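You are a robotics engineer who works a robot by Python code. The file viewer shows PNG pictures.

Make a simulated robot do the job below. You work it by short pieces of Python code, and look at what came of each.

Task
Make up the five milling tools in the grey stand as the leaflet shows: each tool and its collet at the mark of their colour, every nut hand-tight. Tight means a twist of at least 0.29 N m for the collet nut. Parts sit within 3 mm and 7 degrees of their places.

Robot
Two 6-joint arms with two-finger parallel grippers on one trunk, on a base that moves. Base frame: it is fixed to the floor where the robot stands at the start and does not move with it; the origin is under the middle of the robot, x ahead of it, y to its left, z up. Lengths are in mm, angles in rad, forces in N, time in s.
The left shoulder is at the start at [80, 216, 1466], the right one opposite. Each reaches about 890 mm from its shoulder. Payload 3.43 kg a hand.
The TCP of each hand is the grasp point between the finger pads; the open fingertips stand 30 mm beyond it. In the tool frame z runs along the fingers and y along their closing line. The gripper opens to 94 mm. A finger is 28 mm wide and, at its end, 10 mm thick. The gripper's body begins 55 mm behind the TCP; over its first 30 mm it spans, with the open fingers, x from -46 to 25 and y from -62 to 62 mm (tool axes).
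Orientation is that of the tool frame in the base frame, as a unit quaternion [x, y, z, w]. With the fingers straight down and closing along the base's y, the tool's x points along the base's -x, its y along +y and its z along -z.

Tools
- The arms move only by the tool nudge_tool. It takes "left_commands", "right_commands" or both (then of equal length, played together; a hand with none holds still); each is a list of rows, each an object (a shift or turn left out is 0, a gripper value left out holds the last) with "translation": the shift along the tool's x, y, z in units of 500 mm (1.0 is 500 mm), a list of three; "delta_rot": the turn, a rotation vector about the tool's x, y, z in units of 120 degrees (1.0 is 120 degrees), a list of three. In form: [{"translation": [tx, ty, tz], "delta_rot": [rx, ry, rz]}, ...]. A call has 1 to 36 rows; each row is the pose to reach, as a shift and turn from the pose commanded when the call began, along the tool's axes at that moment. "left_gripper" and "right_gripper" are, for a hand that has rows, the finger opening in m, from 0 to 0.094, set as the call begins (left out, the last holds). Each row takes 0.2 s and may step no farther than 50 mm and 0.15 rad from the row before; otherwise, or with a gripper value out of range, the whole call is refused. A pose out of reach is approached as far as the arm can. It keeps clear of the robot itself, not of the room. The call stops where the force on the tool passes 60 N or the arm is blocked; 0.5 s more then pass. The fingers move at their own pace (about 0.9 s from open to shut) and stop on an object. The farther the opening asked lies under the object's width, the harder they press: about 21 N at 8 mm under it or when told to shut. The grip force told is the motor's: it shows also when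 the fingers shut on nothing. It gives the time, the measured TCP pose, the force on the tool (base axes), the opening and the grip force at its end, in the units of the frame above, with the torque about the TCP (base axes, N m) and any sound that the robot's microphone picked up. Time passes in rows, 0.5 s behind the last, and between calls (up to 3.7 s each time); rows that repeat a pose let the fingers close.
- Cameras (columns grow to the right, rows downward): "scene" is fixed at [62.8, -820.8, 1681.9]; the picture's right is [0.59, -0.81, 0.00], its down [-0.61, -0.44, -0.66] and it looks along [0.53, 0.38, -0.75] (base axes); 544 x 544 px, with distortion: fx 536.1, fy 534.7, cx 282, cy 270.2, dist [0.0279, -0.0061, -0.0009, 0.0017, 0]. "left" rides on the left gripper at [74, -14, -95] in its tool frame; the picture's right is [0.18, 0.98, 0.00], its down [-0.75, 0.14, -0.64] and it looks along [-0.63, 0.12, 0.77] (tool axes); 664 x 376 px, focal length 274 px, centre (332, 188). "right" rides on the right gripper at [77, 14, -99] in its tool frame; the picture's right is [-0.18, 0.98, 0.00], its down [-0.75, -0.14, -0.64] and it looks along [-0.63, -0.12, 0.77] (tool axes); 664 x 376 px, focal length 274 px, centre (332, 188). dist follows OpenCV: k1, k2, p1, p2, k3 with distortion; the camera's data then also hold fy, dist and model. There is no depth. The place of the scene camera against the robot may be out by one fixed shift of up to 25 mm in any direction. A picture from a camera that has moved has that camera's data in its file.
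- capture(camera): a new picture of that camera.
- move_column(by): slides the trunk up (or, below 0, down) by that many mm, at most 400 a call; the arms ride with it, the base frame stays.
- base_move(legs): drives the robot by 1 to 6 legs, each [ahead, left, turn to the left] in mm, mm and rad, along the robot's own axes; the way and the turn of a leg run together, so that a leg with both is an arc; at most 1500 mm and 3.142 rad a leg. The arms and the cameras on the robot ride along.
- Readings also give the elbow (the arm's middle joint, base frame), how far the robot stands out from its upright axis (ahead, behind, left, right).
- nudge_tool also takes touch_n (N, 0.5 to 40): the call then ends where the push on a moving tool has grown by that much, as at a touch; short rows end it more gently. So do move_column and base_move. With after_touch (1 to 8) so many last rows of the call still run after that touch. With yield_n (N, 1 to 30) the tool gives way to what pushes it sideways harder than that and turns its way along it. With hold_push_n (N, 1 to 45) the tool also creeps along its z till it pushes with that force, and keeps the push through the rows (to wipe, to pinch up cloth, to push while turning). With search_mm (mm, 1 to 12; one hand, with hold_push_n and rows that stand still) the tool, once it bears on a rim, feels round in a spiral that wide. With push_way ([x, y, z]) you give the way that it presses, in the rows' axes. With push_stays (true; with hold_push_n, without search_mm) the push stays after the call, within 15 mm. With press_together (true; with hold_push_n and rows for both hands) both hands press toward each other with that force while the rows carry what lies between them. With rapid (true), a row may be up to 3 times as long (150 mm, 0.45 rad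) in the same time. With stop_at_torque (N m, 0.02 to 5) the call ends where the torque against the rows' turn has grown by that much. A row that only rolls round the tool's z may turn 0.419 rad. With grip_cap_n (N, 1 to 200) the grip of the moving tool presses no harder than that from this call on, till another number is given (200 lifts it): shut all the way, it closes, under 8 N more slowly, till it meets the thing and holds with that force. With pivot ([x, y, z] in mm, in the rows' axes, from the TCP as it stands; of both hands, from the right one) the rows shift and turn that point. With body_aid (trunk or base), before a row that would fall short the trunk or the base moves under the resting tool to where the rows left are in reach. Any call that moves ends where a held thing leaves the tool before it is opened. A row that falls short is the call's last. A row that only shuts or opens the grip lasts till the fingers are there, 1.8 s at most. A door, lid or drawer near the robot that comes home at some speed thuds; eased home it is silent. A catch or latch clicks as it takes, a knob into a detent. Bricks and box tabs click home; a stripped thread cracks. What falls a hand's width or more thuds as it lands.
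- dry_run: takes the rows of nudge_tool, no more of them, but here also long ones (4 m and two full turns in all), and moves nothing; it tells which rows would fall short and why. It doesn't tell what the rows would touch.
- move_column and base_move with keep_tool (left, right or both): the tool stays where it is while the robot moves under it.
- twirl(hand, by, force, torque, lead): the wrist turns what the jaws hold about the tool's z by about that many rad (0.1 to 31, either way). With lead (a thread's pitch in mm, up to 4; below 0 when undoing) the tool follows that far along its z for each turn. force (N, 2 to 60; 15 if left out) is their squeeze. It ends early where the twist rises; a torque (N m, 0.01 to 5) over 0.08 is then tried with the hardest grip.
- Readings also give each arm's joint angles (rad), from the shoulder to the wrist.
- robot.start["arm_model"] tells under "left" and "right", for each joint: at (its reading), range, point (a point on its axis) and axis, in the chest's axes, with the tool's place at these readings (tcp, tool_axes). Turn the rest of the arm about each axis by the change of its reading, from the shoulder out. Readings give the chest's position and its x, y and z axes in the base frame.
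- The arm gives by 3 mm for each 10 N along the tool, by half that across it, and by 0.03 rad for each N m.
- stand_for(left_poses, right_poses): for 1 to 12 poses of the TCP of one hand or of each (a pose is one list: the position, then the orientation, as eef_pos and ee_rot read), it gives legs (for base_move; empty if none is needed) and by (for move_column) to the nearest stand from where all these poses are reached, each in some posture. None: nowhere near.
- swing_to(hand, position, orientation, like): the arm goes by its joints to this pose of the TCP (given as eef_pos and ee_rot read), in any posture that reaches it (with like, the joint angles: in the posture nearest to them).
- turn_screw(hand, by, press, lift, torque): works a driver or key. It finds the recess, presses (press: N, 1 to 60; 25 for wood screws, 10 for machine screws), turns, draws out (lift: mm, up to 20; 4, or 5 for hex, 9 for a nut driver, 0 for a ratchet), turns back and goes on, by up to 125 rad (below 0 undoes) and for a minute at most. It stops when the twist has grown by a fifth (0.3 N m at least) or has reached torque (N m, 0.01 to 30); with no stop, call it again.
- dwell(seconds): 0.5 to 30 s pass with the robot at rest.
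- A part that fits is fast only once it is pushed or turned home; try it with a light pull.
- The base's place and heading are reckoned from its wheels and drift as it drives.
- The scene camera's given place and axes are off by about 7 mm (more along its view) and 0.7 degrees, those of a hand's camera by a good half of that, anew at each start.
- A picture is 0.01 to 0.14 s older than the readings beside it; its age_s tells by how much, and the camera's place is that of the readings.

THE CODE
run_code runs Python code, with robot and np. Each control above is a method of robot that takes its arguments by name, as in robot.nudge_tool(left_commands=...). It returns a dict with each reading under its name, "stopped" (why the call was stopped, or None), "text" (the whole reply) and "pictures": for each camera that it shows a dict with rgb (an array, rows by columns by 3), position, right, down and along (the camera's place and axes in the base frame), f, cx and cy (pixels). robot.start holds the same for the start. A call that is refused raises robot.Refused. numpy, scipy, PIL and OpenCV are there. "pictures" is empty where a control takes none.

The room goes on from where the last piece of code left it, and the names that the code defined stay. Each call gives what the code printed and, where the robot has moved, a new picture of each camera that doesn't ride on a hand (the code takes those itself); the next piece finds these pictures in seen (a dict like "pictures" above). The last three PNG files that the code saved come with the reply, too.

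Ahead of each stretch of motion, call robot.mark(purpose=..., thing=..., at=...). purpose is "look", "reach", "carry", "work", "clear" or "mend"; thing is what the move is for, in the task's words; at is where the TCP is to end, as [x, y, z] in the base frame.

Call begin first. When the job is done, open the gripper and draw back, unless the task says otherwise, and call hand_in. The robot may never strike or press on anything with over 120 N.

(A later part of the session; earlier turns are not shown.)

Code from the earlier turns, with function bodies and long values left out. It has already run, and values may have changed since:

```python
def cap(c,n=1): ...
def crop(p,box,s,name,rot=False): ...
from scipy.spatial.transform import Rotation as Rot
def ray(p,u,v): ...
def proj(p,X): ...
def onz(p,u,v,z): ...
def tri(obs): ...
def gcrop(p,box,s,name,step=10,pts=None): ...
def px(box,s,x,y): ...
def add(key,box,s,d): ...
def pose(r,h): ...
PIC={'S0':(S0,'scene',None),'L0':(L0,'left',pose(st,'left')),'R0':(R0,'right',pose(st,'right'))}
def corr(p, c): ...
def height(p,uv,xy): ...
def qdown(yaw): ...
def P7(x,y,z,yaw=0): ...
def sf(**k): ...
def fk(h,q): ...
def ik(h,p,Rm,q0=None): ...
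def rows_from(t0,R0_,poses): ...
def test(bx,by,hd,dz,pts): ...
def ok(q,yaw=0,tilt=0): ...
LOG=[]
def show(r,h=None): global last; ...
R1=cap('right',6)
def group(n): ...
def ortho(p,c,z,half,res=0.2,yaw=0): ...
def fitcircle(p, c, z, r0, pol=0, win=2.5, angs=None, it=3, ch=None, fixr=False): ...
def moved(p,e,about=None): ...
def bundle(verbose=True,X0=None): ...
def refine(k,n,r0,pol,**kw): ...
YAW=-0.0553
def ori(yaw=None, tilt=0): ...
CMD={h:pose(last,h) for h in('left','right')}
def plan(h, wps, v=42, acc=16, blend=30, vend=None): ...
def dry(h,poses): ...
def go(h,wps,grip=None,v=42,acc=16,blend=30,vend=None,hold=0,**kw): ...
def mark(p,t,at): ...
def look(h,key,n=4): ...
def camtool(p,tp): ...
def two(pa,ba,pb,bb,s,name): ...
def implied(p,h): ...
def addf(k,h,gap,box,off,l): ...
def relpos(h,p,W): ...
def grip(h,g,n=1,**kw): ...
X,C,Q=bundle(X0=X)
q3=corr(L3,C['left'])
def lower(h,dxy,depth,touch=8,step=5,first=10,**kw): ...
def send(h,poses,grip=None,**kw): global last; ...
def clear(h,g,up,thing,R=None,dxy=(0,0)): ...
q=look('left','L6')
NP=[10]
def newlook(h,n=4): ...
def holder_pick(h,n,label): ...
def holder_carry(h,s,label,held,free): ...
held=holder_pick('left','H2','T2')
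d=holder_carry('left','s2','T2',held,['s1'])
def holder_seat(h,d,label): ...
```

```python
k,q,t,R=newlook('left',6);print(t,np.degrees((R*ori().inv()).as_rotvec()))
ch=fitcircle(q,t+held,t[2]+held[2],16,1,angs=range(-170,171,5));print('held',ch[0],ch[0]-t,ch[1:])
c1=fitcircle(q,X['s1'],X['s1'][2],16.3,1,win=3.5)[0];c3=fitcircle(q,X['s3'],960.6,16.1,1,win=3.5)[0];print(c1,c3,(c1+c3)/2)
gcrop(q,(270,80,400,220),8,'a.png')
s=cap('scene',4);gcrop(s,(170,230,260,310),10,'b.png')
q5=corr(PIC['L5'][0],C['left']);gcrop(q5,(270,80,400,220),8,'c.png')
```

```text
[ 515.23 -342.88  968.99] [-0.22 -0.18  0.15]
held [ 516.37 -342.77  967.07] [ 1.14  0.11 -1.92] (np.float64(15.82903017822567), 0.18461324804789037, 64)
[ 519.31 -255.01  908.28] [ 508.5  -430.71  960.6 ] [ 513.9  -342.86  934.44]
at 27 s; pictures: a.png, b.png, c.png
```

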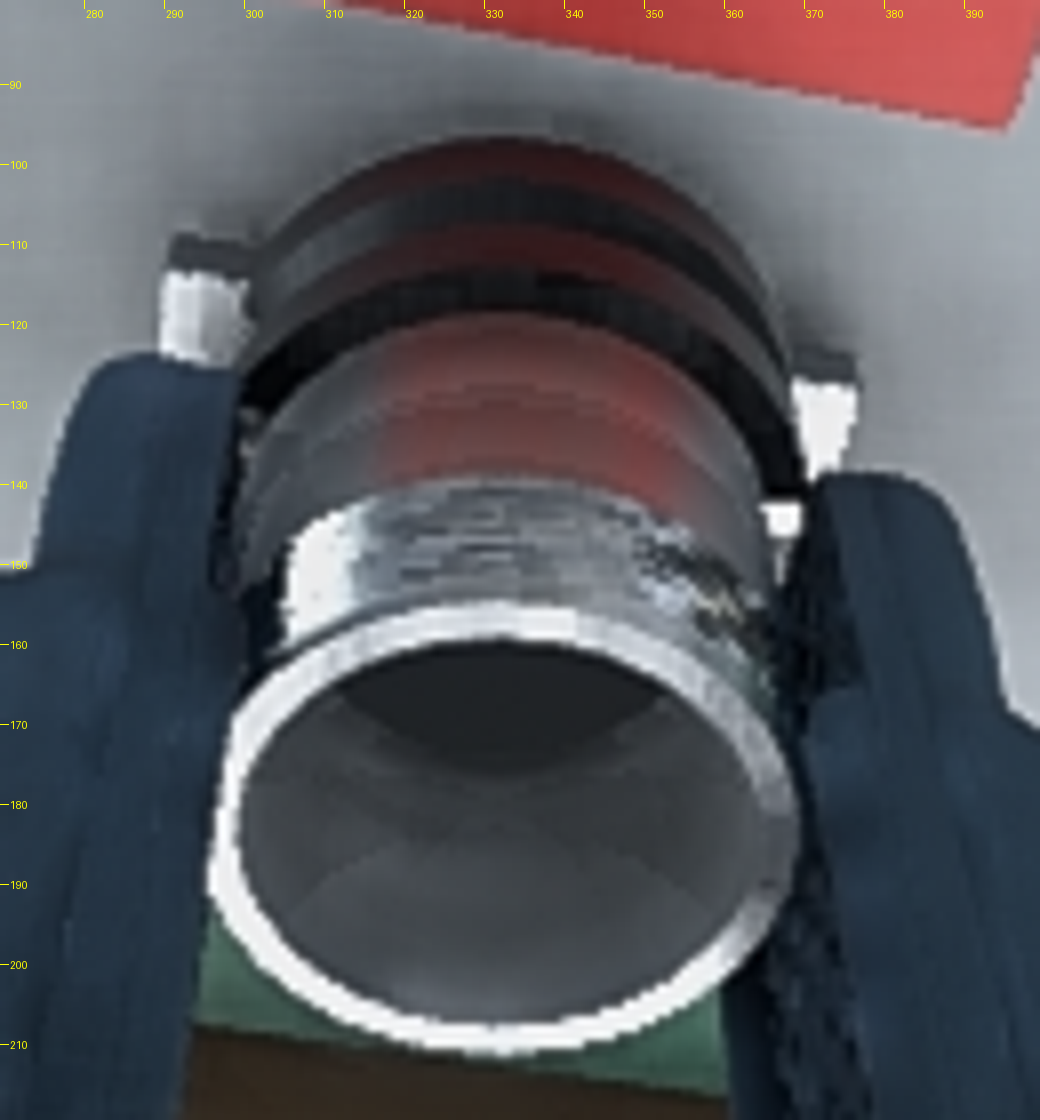

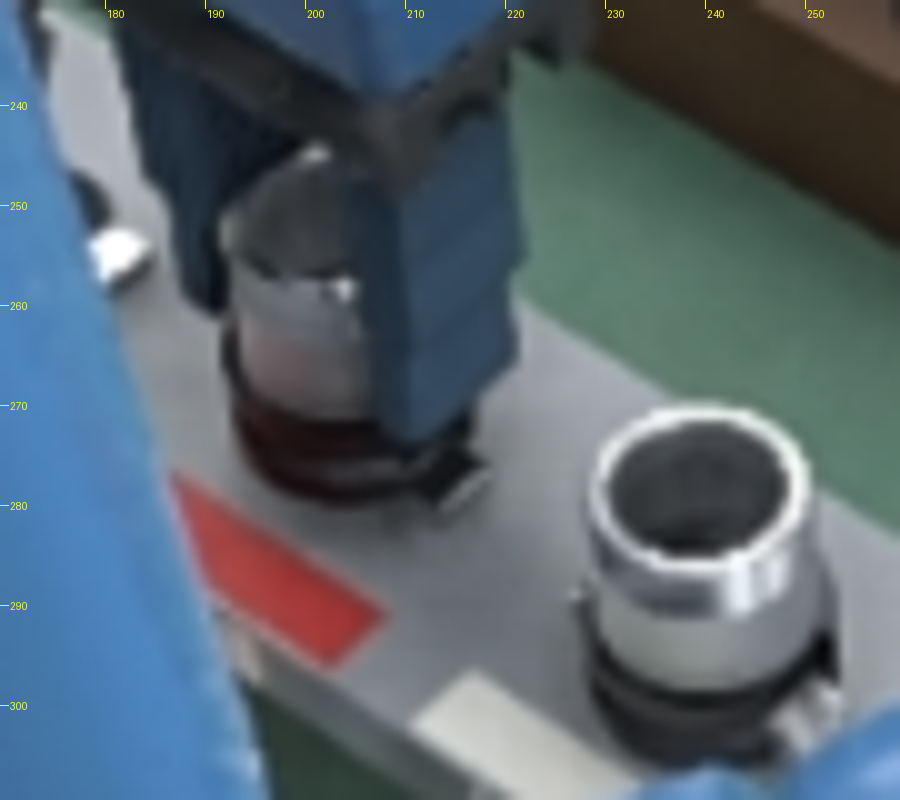

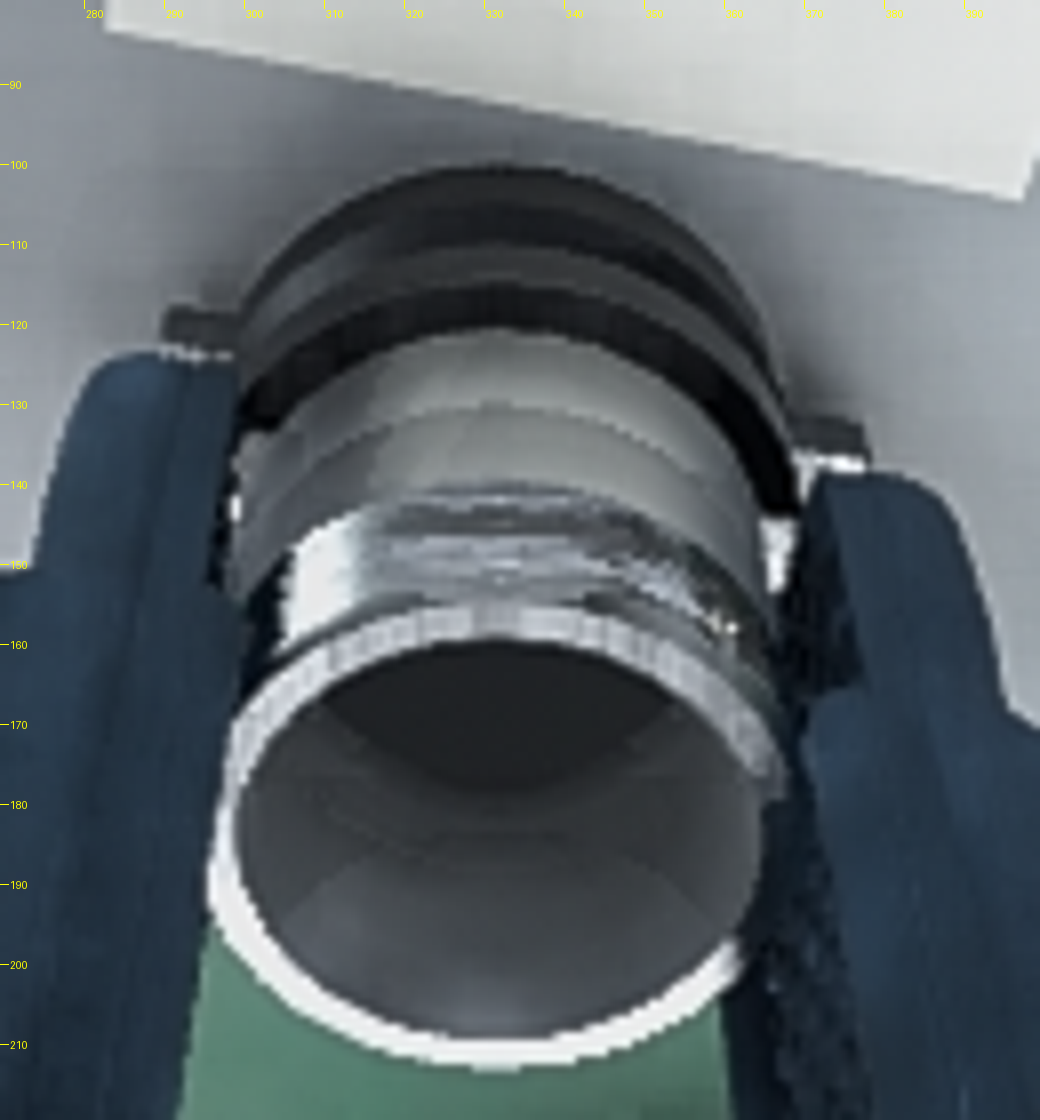

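```python
Ry=Rot.from_euler('z',YAW).inv()
def loc(W,o): return Ry.apply(W-o)
b=((270,80),8)
o=np.r_[513.95,-342.86,908.3]
for n,uv,z in [('key L near top',(200,272),914.3),('key R near top',(825,382),914.3),('slot L near, flange top',(250,407),t[2]-1.92-36.3),('slot R near',(785,503),t[2]-1.92-36.3)]:
    print(n,loc(onz(q,*px(*b,*uv),z),o))
t5=implied(PIC['L5'][0],'left')[0];o5=np.r_[t5[:2]+[1.24,.24],908.3]
for n,uv,z in [('key L near top',(195,347),914.3),('key R near top',(830,452),914.3),('slot L near, flange top',(255,432),t5[2]-1.35-36.3),('slot R near',(780,519),t5[2]-1.35-36.3)]:
    print('T3',n,loc(onz(q5,*px(*b,*uv),z),o5))
for qq,tt,hz,oo in [(q,t,-1.92,o),(q5,t5,-1.35,o5)]:
    c=fitcircle(qq,tt,tt[2]+hz-52.3,23,1,angs=range(130,231,4),fixr=True,win=3.5);print('flange bottom',loc(c[0],oo),c[1:])
    c=fitcircle(qq,tt,tt[2]+hz,18.7,-1,angs=range(-60,61,4),fixr=True,win=2.5);print('top outer',loc(c[0],oo),c[1:])
```

```text
key L near top [ -6.65 -24.78   6.  ]
key R near top [-6.55 24.88  6.  ]
slot L near, flange top [ -4.96 -19.26  22.47]
slot R near [-4.44 20.52 22.47]
T3 key L near top [ -7.23 -24.12   6.  ]
T3 key R near top [-7.29 24.83  6.  ]
T3 slot L near, flange top [ -5.99 -18.78  14.92]
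T3 slot R near [-5.84 20.3  14.92]
flange bottom [1.06 0.32 6.47] (23, 0.04725434980045584, 26)
top outer [ 1.94  0.31 58.77] (18.7, 0.0661453535875296, 31)
flange bottom [ 0.44  0.16 -1.08] (23, 0.0847271577826767, 26)
top outer [ 0.11 -0.02 51.22] (18.7, 0.06613332202191913, 31)
at 27 s; pictures: none, as the robot has not moved
```

```python
mark('work','tool holder at T2',[513.8,-343,962])
p0,R=CMD['left']
ps=[(p0+[-1.2,-0.2,0],R)]+[(p0+[-1.2,-0.2,-z],R) for z in (3,6,9,12)]
r=send('left',ps,touch_n=10)
```

```text
t=28.1 left [ 512.5 -344.5  968.8] F[0.7, -0.3, -6.4] T[-0.02, -0.02, -0.01] gap 38.8 grip 20.8 chestz 1497.4 m-c [-1.19 -1.56  0.  ] [-0.23  0.01  0.19] stopped in row 4 (left hand): the force on the tool changed by as much as was asked; the commanded pose now lies on the row's line, as far along as the tool got
at 28 s; pictures: scene
```

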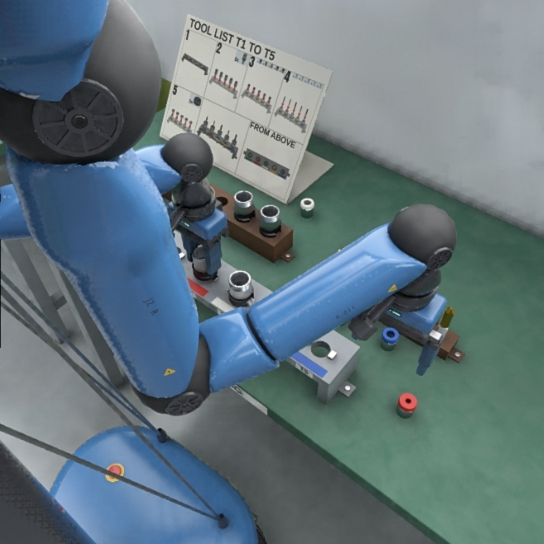

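```python
qa,ta=q,t
k,q,t,R=newlook('left',6);print(t,np.degrees((R*ori().inv()).as_rotvec()))
c1=fitcircle(q,X['s1'],X['s1'][2],16.3,1,win=3.5)[0];c3=fitcircle(q,X['s3'],960.6,16.1,1,win=3.5)[0];o=(c1+c3)/2;o[2]=908.3;print(c1,c3,o,loc(t,o))
c=fitcircle(q,t,t[2]-1.92-52.3,23,1,angs=range(130,231,4),fixr=True,win=3.5);print('flange bottom',loc(c[0],o),c[1:])
c=fitcircle(q,t,t[2]-1.92,18.7,-1,angs=range(-60,61,4),fixr=True,win=2.5);print('top outer',loc(c[0],o),c[1:])
def bright(p,g=0.55):
    z=dict(p);z['rgb']=(255*(p['rgb']/255.)**g).astype(np.uint8);return z
gcrop(bright(q),(280,90,385,165),12,'a.png');gcrop(bright(qa),(280,90,385,165),12,'b.png');gcrop(bright(q5),(280,90,385,165),12,'c.png')
```

```text
[ 512.6  -344.19  968.02] [-0.24 -0.04  0.17]
[ 517.39 -256.52  908.28] [ 506.62 -430.88  960.6 ] [ 512.01 -343.7   908.3 ] [ 0.62 -0.45 59.72]
flange bottom [ 0.99 -0.27  5.5 ] (23, 0.06541662622411692, 25)
top outer [ 1.51 -0.23 57.8 ] (18.7, 0.061755313156368175, 31)
at 28 s; pictures: a.png, b.png, c.png
```

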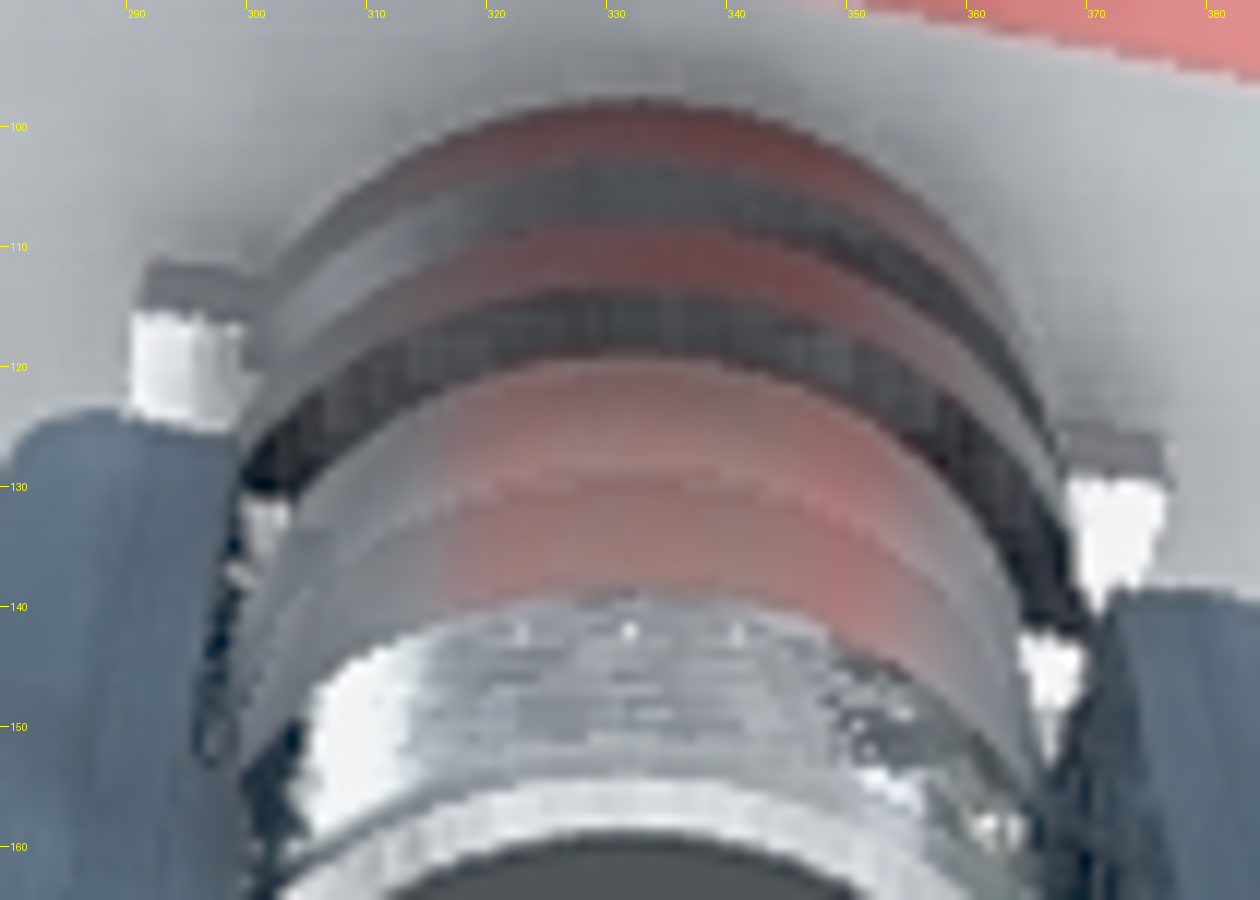

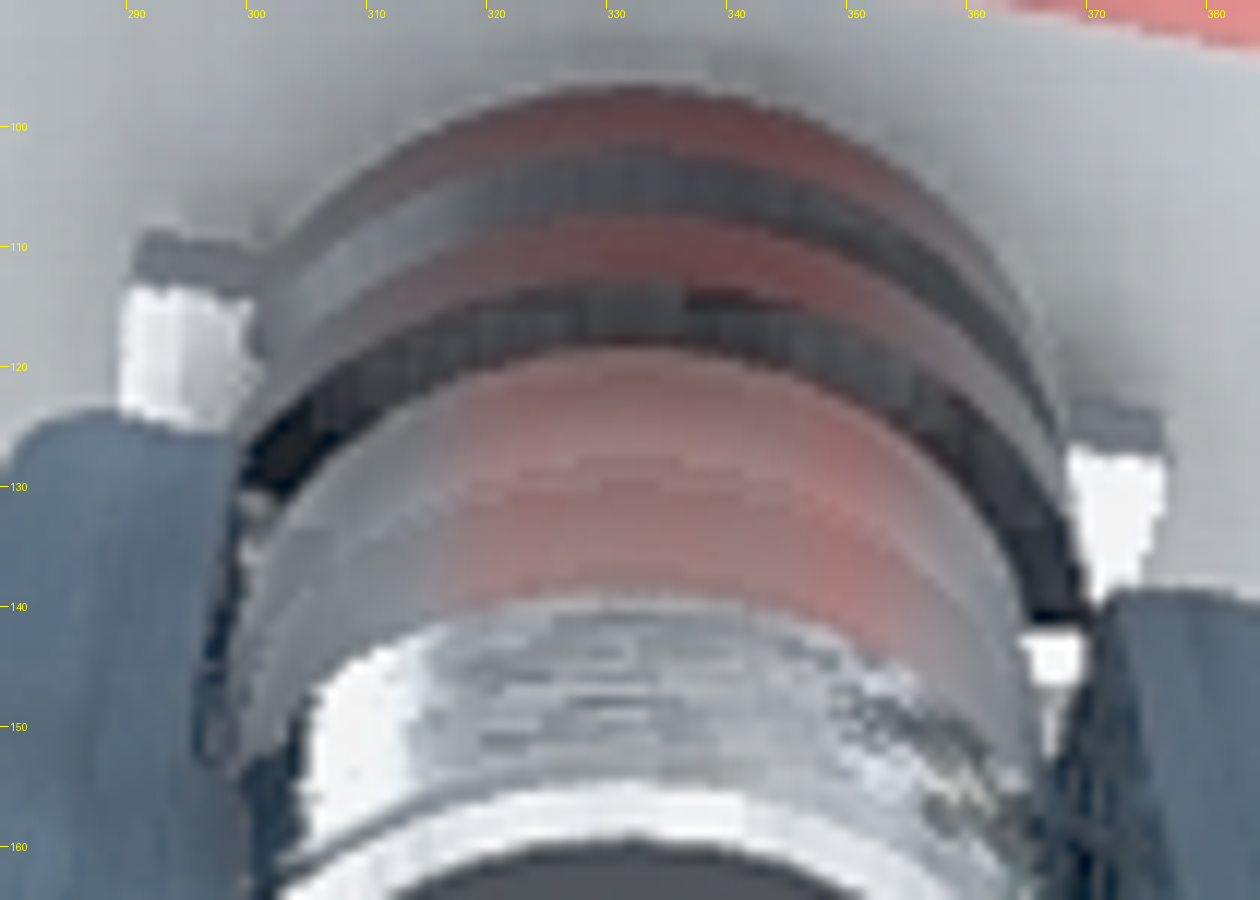

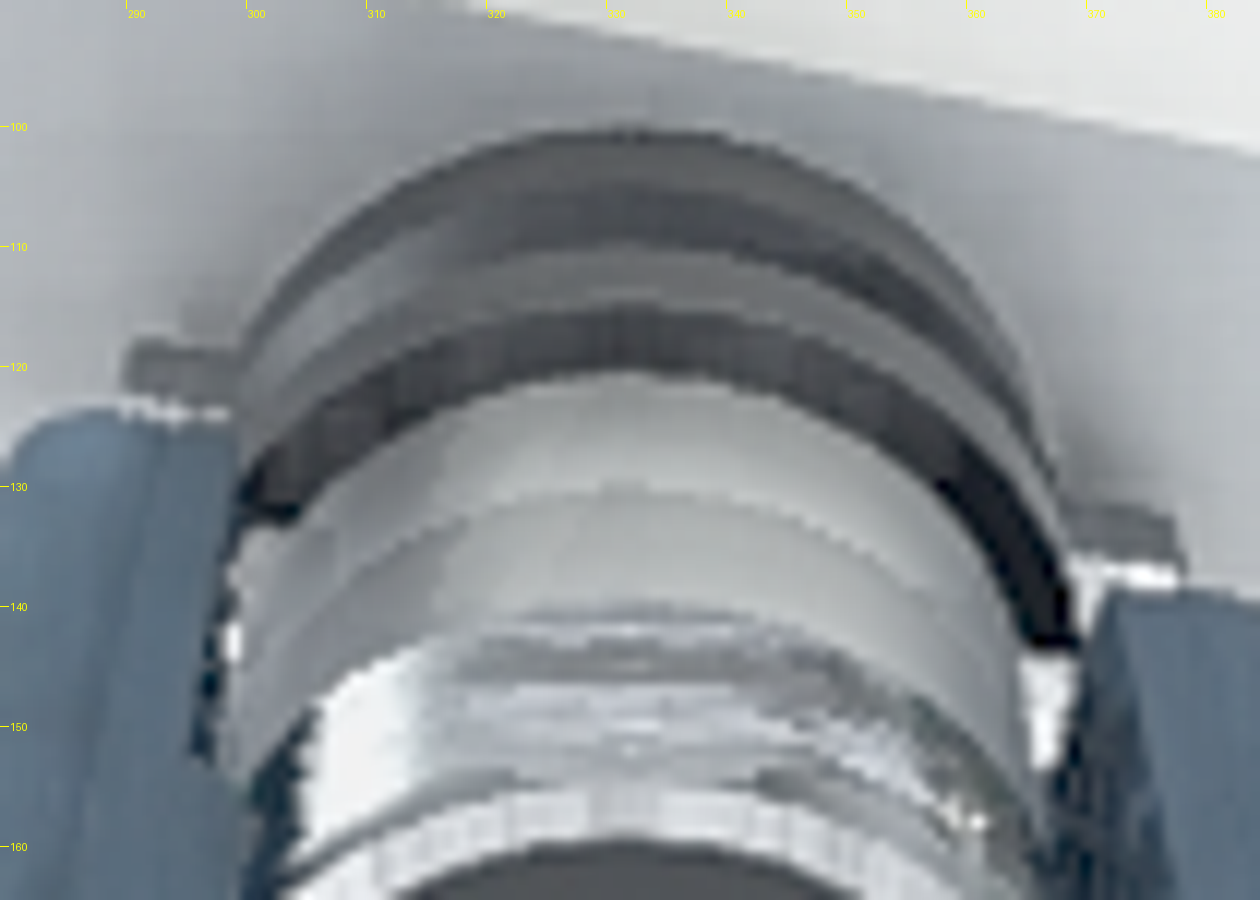

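```python
r=send('left',[CMD['left']]*2,hold_push_n=10,search_mm=2)
print(r['text'][-700:])
k,q,t,R=newlook('left',6);print(t);gcrop(bright(q),(280,90,385,165),12,'a.png')
```

```text
t=31.5 left [ 512.9 -343.5  962.2] F[0.5, 0.0, -4.6] T[-0.04, 0.01, -0.01] gap 38.8 grip 20.9 chestz 1497.3 m-c [0. 0. 0.] [ 0.22 -0.35 -0.15] the left tool went since the first touch: [0.9, 0.6, -7.0] | stopped in row 2 (left hand): it sank and bears again, or is held from two sides; the commanded pose is now the measured one
2, 0.1]
right_ft_torque: [0.0, -0.01, -0.02]
right_finger_gap: 93.8
right_grasp_force: 0.1
right_joint angles: [0.574, -0.065, 0.0, 2.077, 0.0, -2.009, -0.574]
right_elbow: [248.5, -551.5, 1129.7]
left joints allow a turn about the tool's z of: [3.491, -2.269]
the left tool went since the first touch: [0.9, 0.6, -7.0]
trunk travel left (down, up): [-829.0, 11.0]
robot x, y, heading: [155.1, -330.7, -0.005]
stands out: [411.0, 380.0, 360.0, 450.0]
chest position: [156.5, -329.8, 1497.3]
chest axes: [[1.0, 0.0004, -0.0007], [-0.0004, 1.0, 0.0001], [0.0007, -0.0001, 1.0]]
stopped in row 2 (left hand): it sank and bears again, or is held from two sides; the commanded pose is now the measured one
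[ 513.57 -342.4   962.95]
at 32 s; pictures: scene, a.png
```

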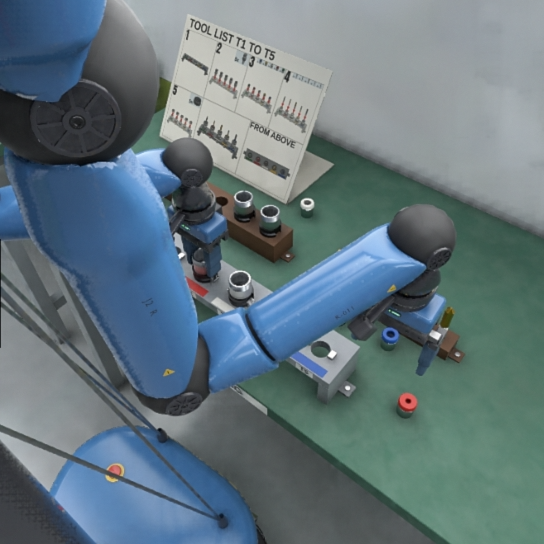

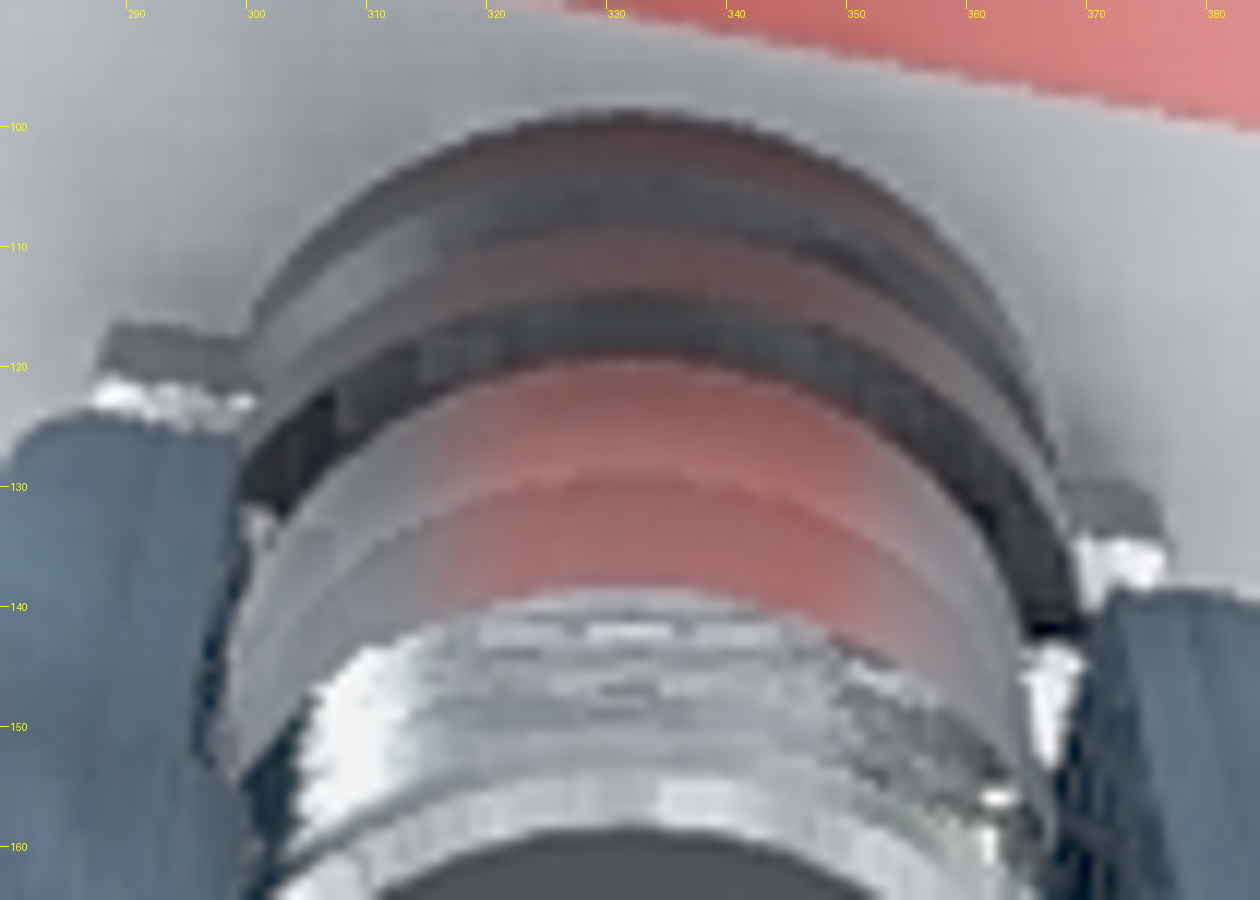

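```python
_send=send
def send(h,poses,grip=None,**kw):
    r=_send(h,poses,grip,**kw)
    if 'is now the measured one' in r['text']: CMD[h]=pose(r,h)
    return r
def sync(h,t,R,g=0.5):
    t0,R0_=CMD[h];CMD[h]=(t0+g*(t-t0),Rot.from_rotvec(g*(R*R0_.inv()).as_rotvec())*R0_)
CMD['left']=pose(last,'left');sync('left',t,R)
clear('left',58,48,'tool holder at T2')
k,q,t,R=newlook('left');sync('left',t,R,.3);print(fitcircle(q,X['s2'],960.6,16.1,1));gcrop(q,(180,20,480,220),4,'b.png')
held=holder_pick('left','H1','T1')
d=holder_carry('left','s1','T1',held,[])
```

```text
t=33.1 left [ 511.9 -345.3 1010.4] F[-0.2, -0.8, -0.8] T[-0.02, 0.02, 0.0] gap 57.9 grip 0.0 chestz 1497.8 m-c [-1.33 -2.35 -0.17] [-0.11 -0.05  0.01] 
(array([ 513.95, -344.52,  960.6 ]), np.float64(16.10741668352588), 0.11811319649375207, 69)
t=36.0 left [709.9 -83.  940.6] F[0.2, -0.1, -0.1] T[0.0, 0.03, 0.02] gap 57.9 grip 0.1 chestz 1497.8 m-c [ 0.7  -0.24 -2.9 ] [-0.23  0.01 -0.27] 
t=36.7 left [709.7 -83.3 941. ] F[0.7, -1.6, 0.2] T[0.0, 0.0, 0.0] gap 42.9 grip 20.6 chestz 1497.8 m-c [ 0.5  -0.54 -2.5 ] [-0.23  0.01 -0.27] 
Traceback (most recent call last):
  File "code32", line 12, in <module>
    held=holder_pick('left','H1','T1')
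  File "code25", line 8, in holder_pick
    r=grip(h,26);assert 37<r[h+'_finger_gap']<41
                        ^^^^^^^^^^^^^^^^^^^^^^^^
AssertionError
at 37 s; pictures: scene, b.png
```

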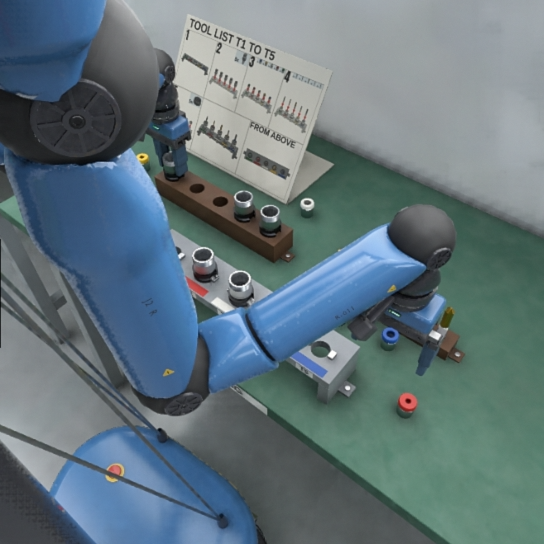

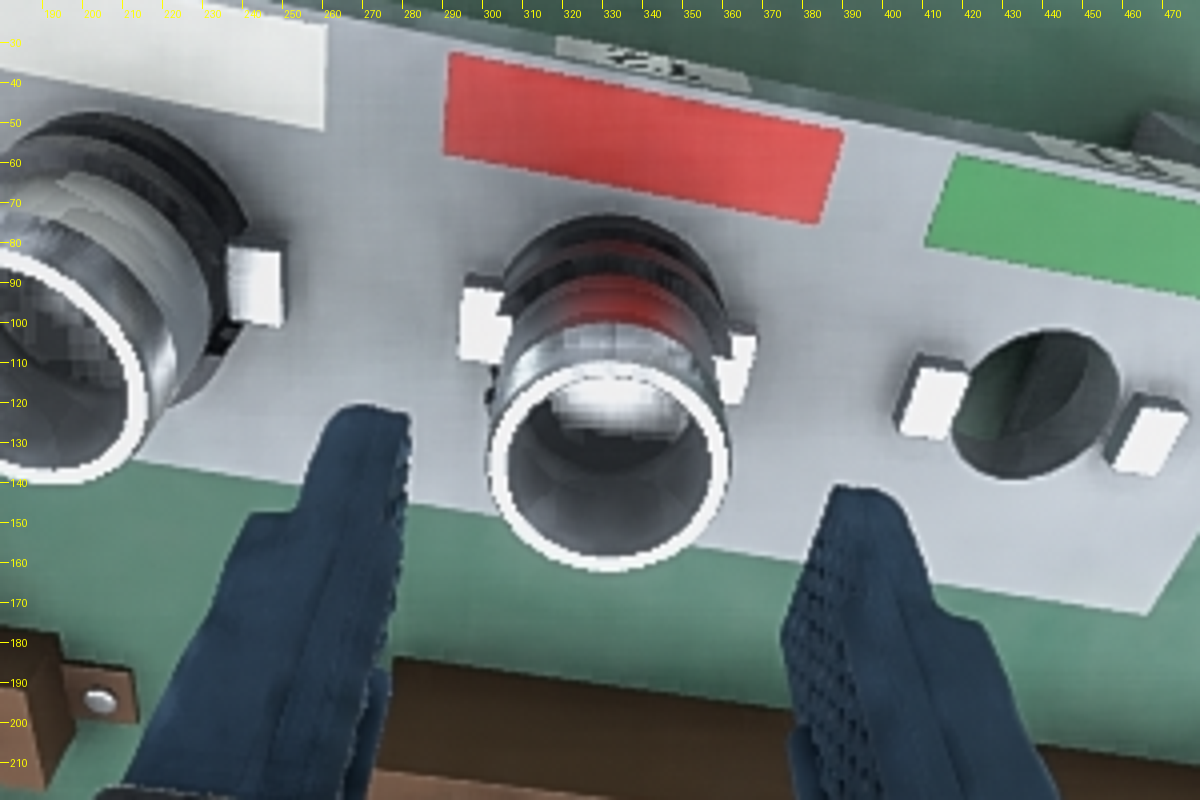

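```python
k,q,t,R=newlook('left');print(t);gcrop(bright(q,.7),(240,70,430,230),6,'a.png');gcrop(bright(q3,.7),(240,70,430,230),6,'b.png')
print(fitcircle(q,t,X['H1'][2],16,1,angs=range(-120,121,5),win=3.5)[0]-t)
```

```text
[710.36 -80.99 940.34]
[-1.45  0.18  1.66]
at 37 s; pictures: a.png, b.png
```

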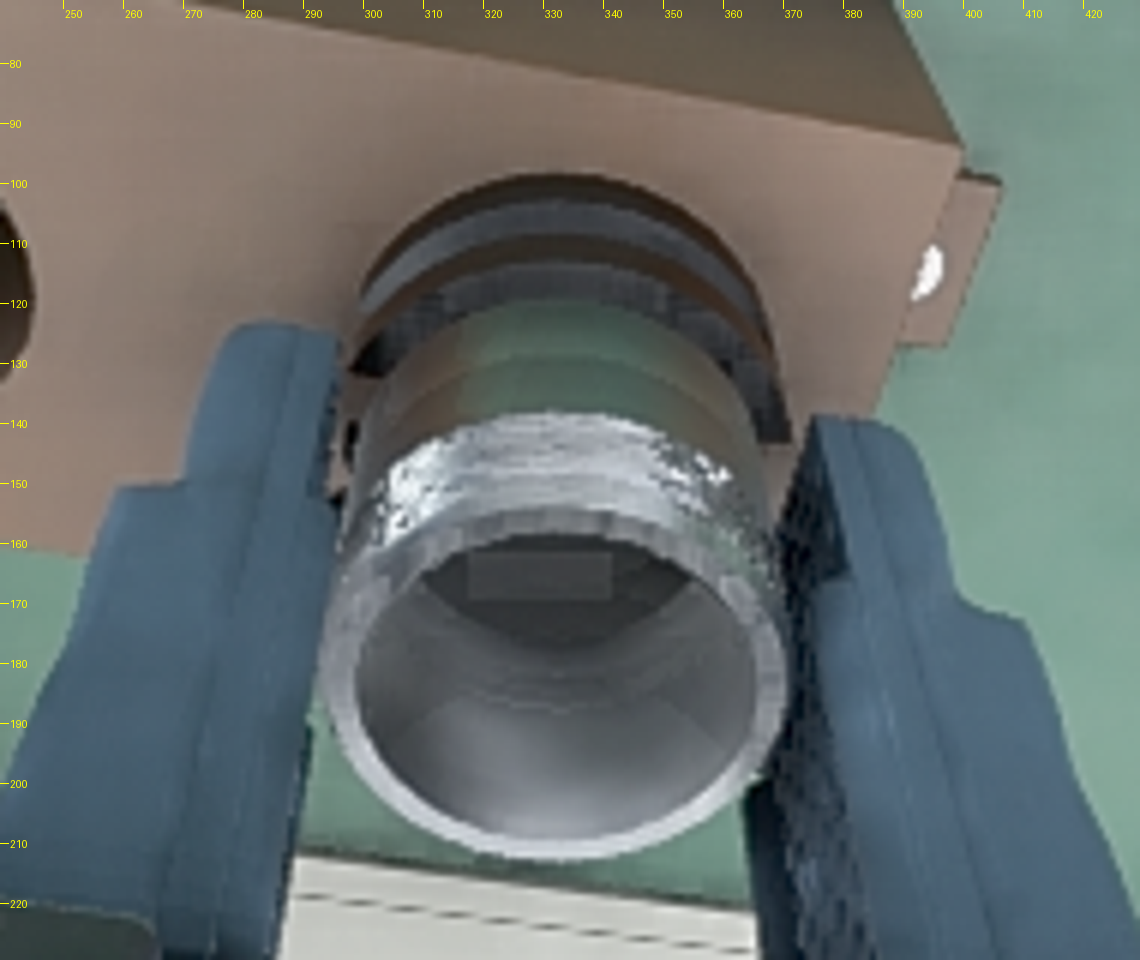

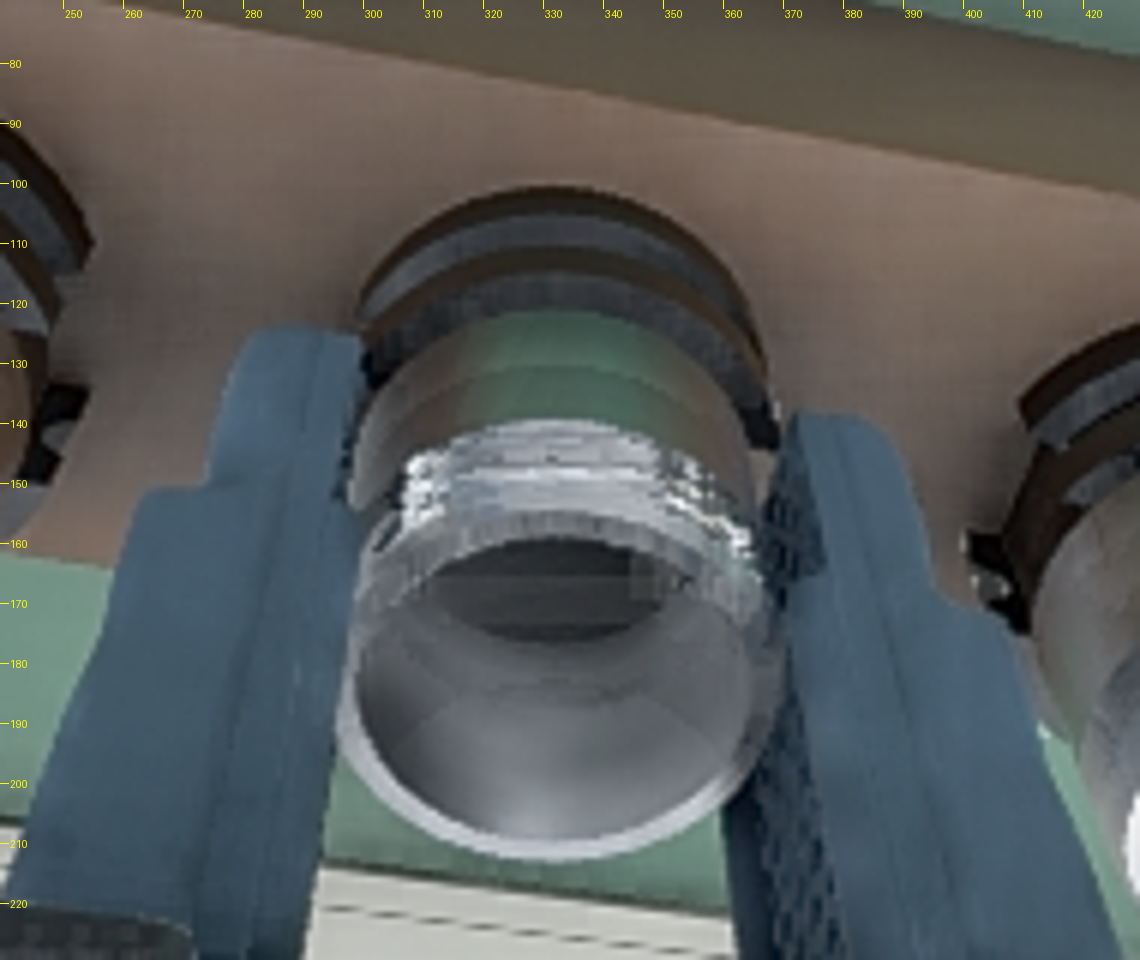

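```python
sync('left',t,R,.6)
p0=CMD['left'][0]+[-1.0,0.2,5];mark('mend','tool holder for T1',p0)
send('left',[CMD['left'],(p0,ori())],grip=50)
r=grip('left',26);assert 37<r['left_finger_gap']<41
k,q,t,R=newlook('left');c=fitcircle(q,t,X['H1'][2],16,1,angs=range(-120,121,5),win=3.5);held=c[0]-t;print(held,c[1:])
d=holder_carry('left','s1','T1',held,[])
```

```text
t=37.7 left [708.8 -81.6 946.3] F[0.0, 0.0, 0.1] T[0.02, 0.01, -0.02] gap 49.5 grip 0.1 chestz 1497.8 m-c [-0.09 -0.11 -0.3 ] [0.24 0.22 0.42] 
t=38.5 left [707.4 -82.  946.7] F[-0.9, -0.1, 0.6] T[-0.02, 0.01, 0.01] gap 38.7 grip 21.1 chestz 1497.8 m-c [-1.49 -0.51  0.1 ] [0.12 0.23 0.19] 
[ 0.58  0.28 -4.37] (np.float64(16.170212916969774), 0.06356626919736463, 40)
t=40.9 left [ 515.2 -260.  1025.5] F[-0.1, -0.2, -4.8] T[-0.01, -0.03, -0.03] gap 38.5 grip 20.9 chestz 1497.3 m-c [-3.62 -3.91  1.5 ] [0.24 0.34 0.19] 
held [ 0.06  0.21 -4.37] (np.float64(16.048478015967138), 0.08127700602799592, 62)
hole [-0.41 -0.62  0.  ] (16.3, 0.09118513876463652, 28)
corr [   2.14    2.17 -112.  ]
at 41 s; pictures: scene, a.png
```

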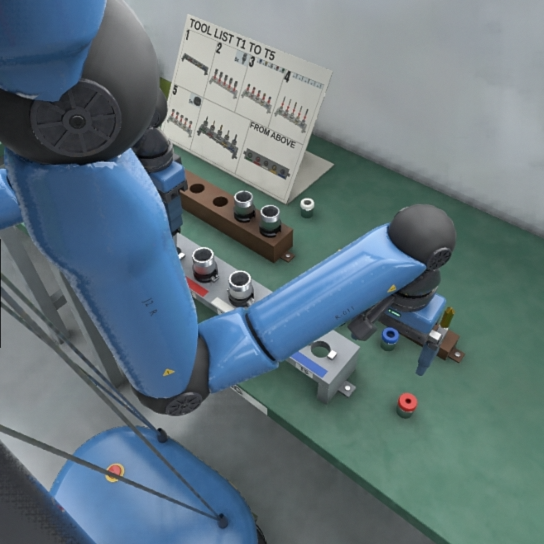

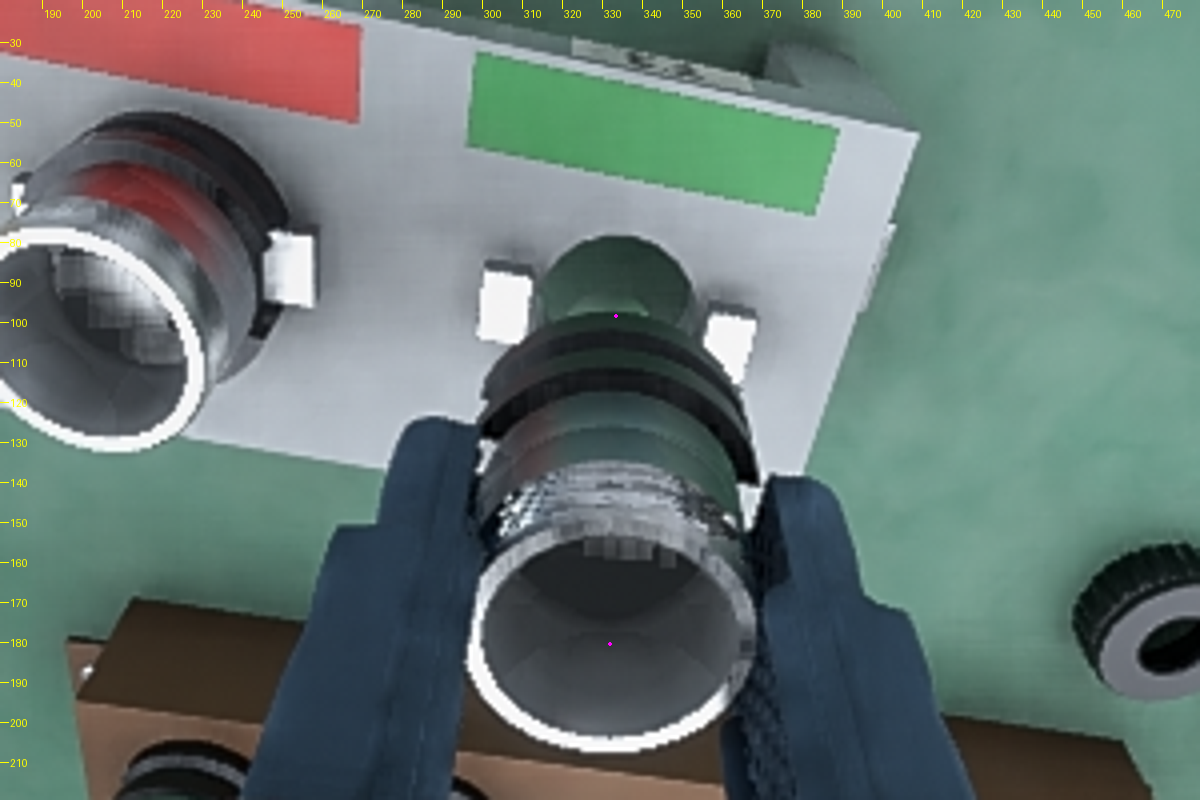

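```python
def holder_seat(h,d,held,label,gain=0.7):
    r=lower(h,gain*d[:2],-d[2]-52.3+5,touch=10)
    top=pose(r,h)[0][2]+held[2];print('top',top)
    if top>963.5:
        mark('work','tool holder at '+label,CMD[h][0]-[0,0,6])
        r=send(h,[CMD[h]]*2,hold_push_n=10,search_mm=2.5);top=pose(r,h)[0][2]+held[2];print('top',top)
    assert top<963.5
    k,q,t,R=newlook(h);sync(h,t,R,.4);print('top by cam',t[2]+held[2])
holder_seat('left',d,held,'T1')
clear('left',50,48,'tool holder at T1')
k,q,t,R=newlook('left');sync('left',t,R,.3);print(fitcircle(q,X['s1'],960.6,16.1,1));gcrop(q,(0,0,664,376),2,'b.png',50)
```

```text
t=44.0 left [ 519.8 -257.3  972. ] F[0.4, -0.1, -6.5] T[0.02, -0.02, 0.0] gap 38.5 grip 20.2 chestz 1497.1 m-c [-0.52 -2.73  0.  ] [0.24 0.45 0.42] stopped in row 13 (left hand): the force on the tool changed by as much as was asked; the commanded pose now lies on the row's line, as far along as the tool got
top 967.6278180872679
t=61.3 left [ 519.3 -255.9  964.1] F[-2.3, 3.7, 1.0] T[0.31, 0.01, 0.11] gap 38.4 grip 20.8 chestz 1498.6 m-c [0. 0. 0.] [-0.56  0.36 -0.15] the left tool went since the first touch: [0.3, 0.6, -0.9]
top 959.7278180872679
top by cam 960.664216532837
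t=63.8 left [ 521.2 -257.1 1009.6] F[0.1, -0.1, 0.4] T[0.0, 0.0, 0.02] gap 49.8 grip 0.0 chestz 1497.3 m-c [ 1.51 -1.18 -2.87] [-0.92  0.44  0.27] 
(array([ 519.97, -257.36,  960.6 ]), np.float64(16.0124634704042), 0.11888824381869867, 66)
at 64 s; pictures: scene, b.png
```

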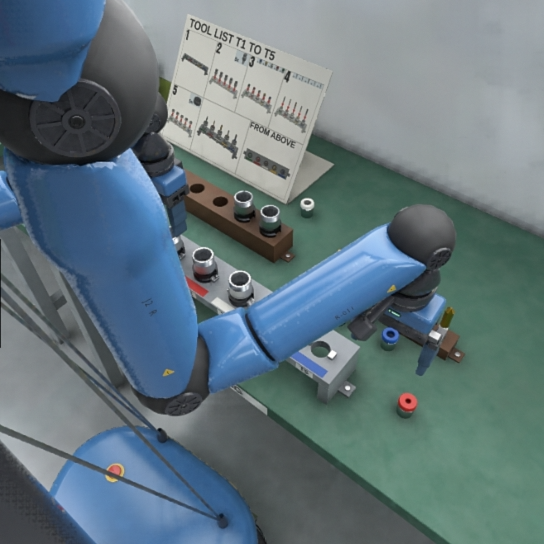

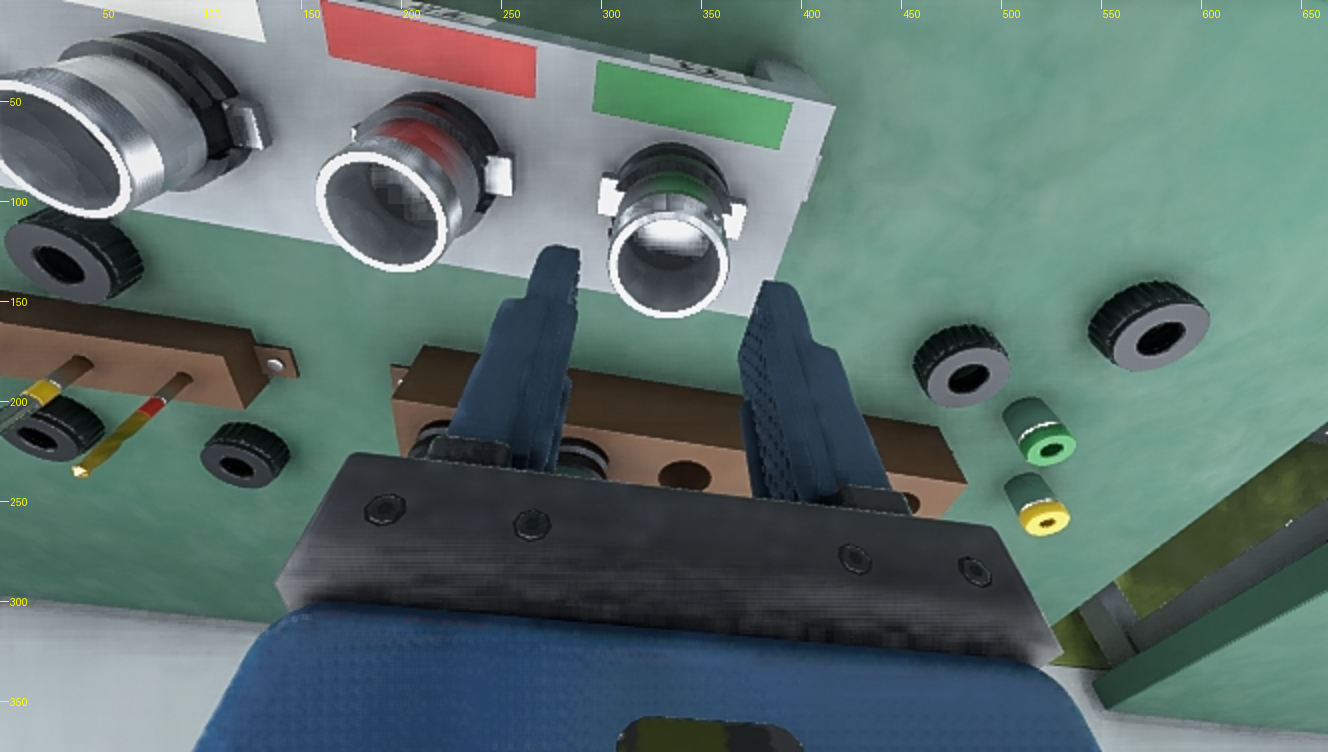

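```python
sync('left',t,R,.9)
mark('reach','green collet',[*X['cG'][:2],945])
go('left',[([X['cG'][0]-15,X['cG'][1]-30,1000],ori()),([*X['cG'][:2],945],None)],grip=48)
k,q,t,R=newlook('left');kG=k;print(t,np.degrees((R*ori().inv()).as_rotvec()));sync('left',t,R,.4)
gcrop(q,(0,0,664,376),2,'a.png',50)
gcrop(q,(260,40,460,200),6,'b.png')
```

```text
t=66.3 left [655.1   2.  945. ] F[-0.2, -0.3, 0.0] T[0.01, 0.02, 0.0] gap 48.4 grip 0.1 chestz 1497.3 m-c [-2.62 -1.53  0.  ] [-0.11  0.    0.19] 
[654.82   4.54 944.53] [-0.08 -0.11  0.14]
at 66 s; pictures: scene, a.png, b.png
```

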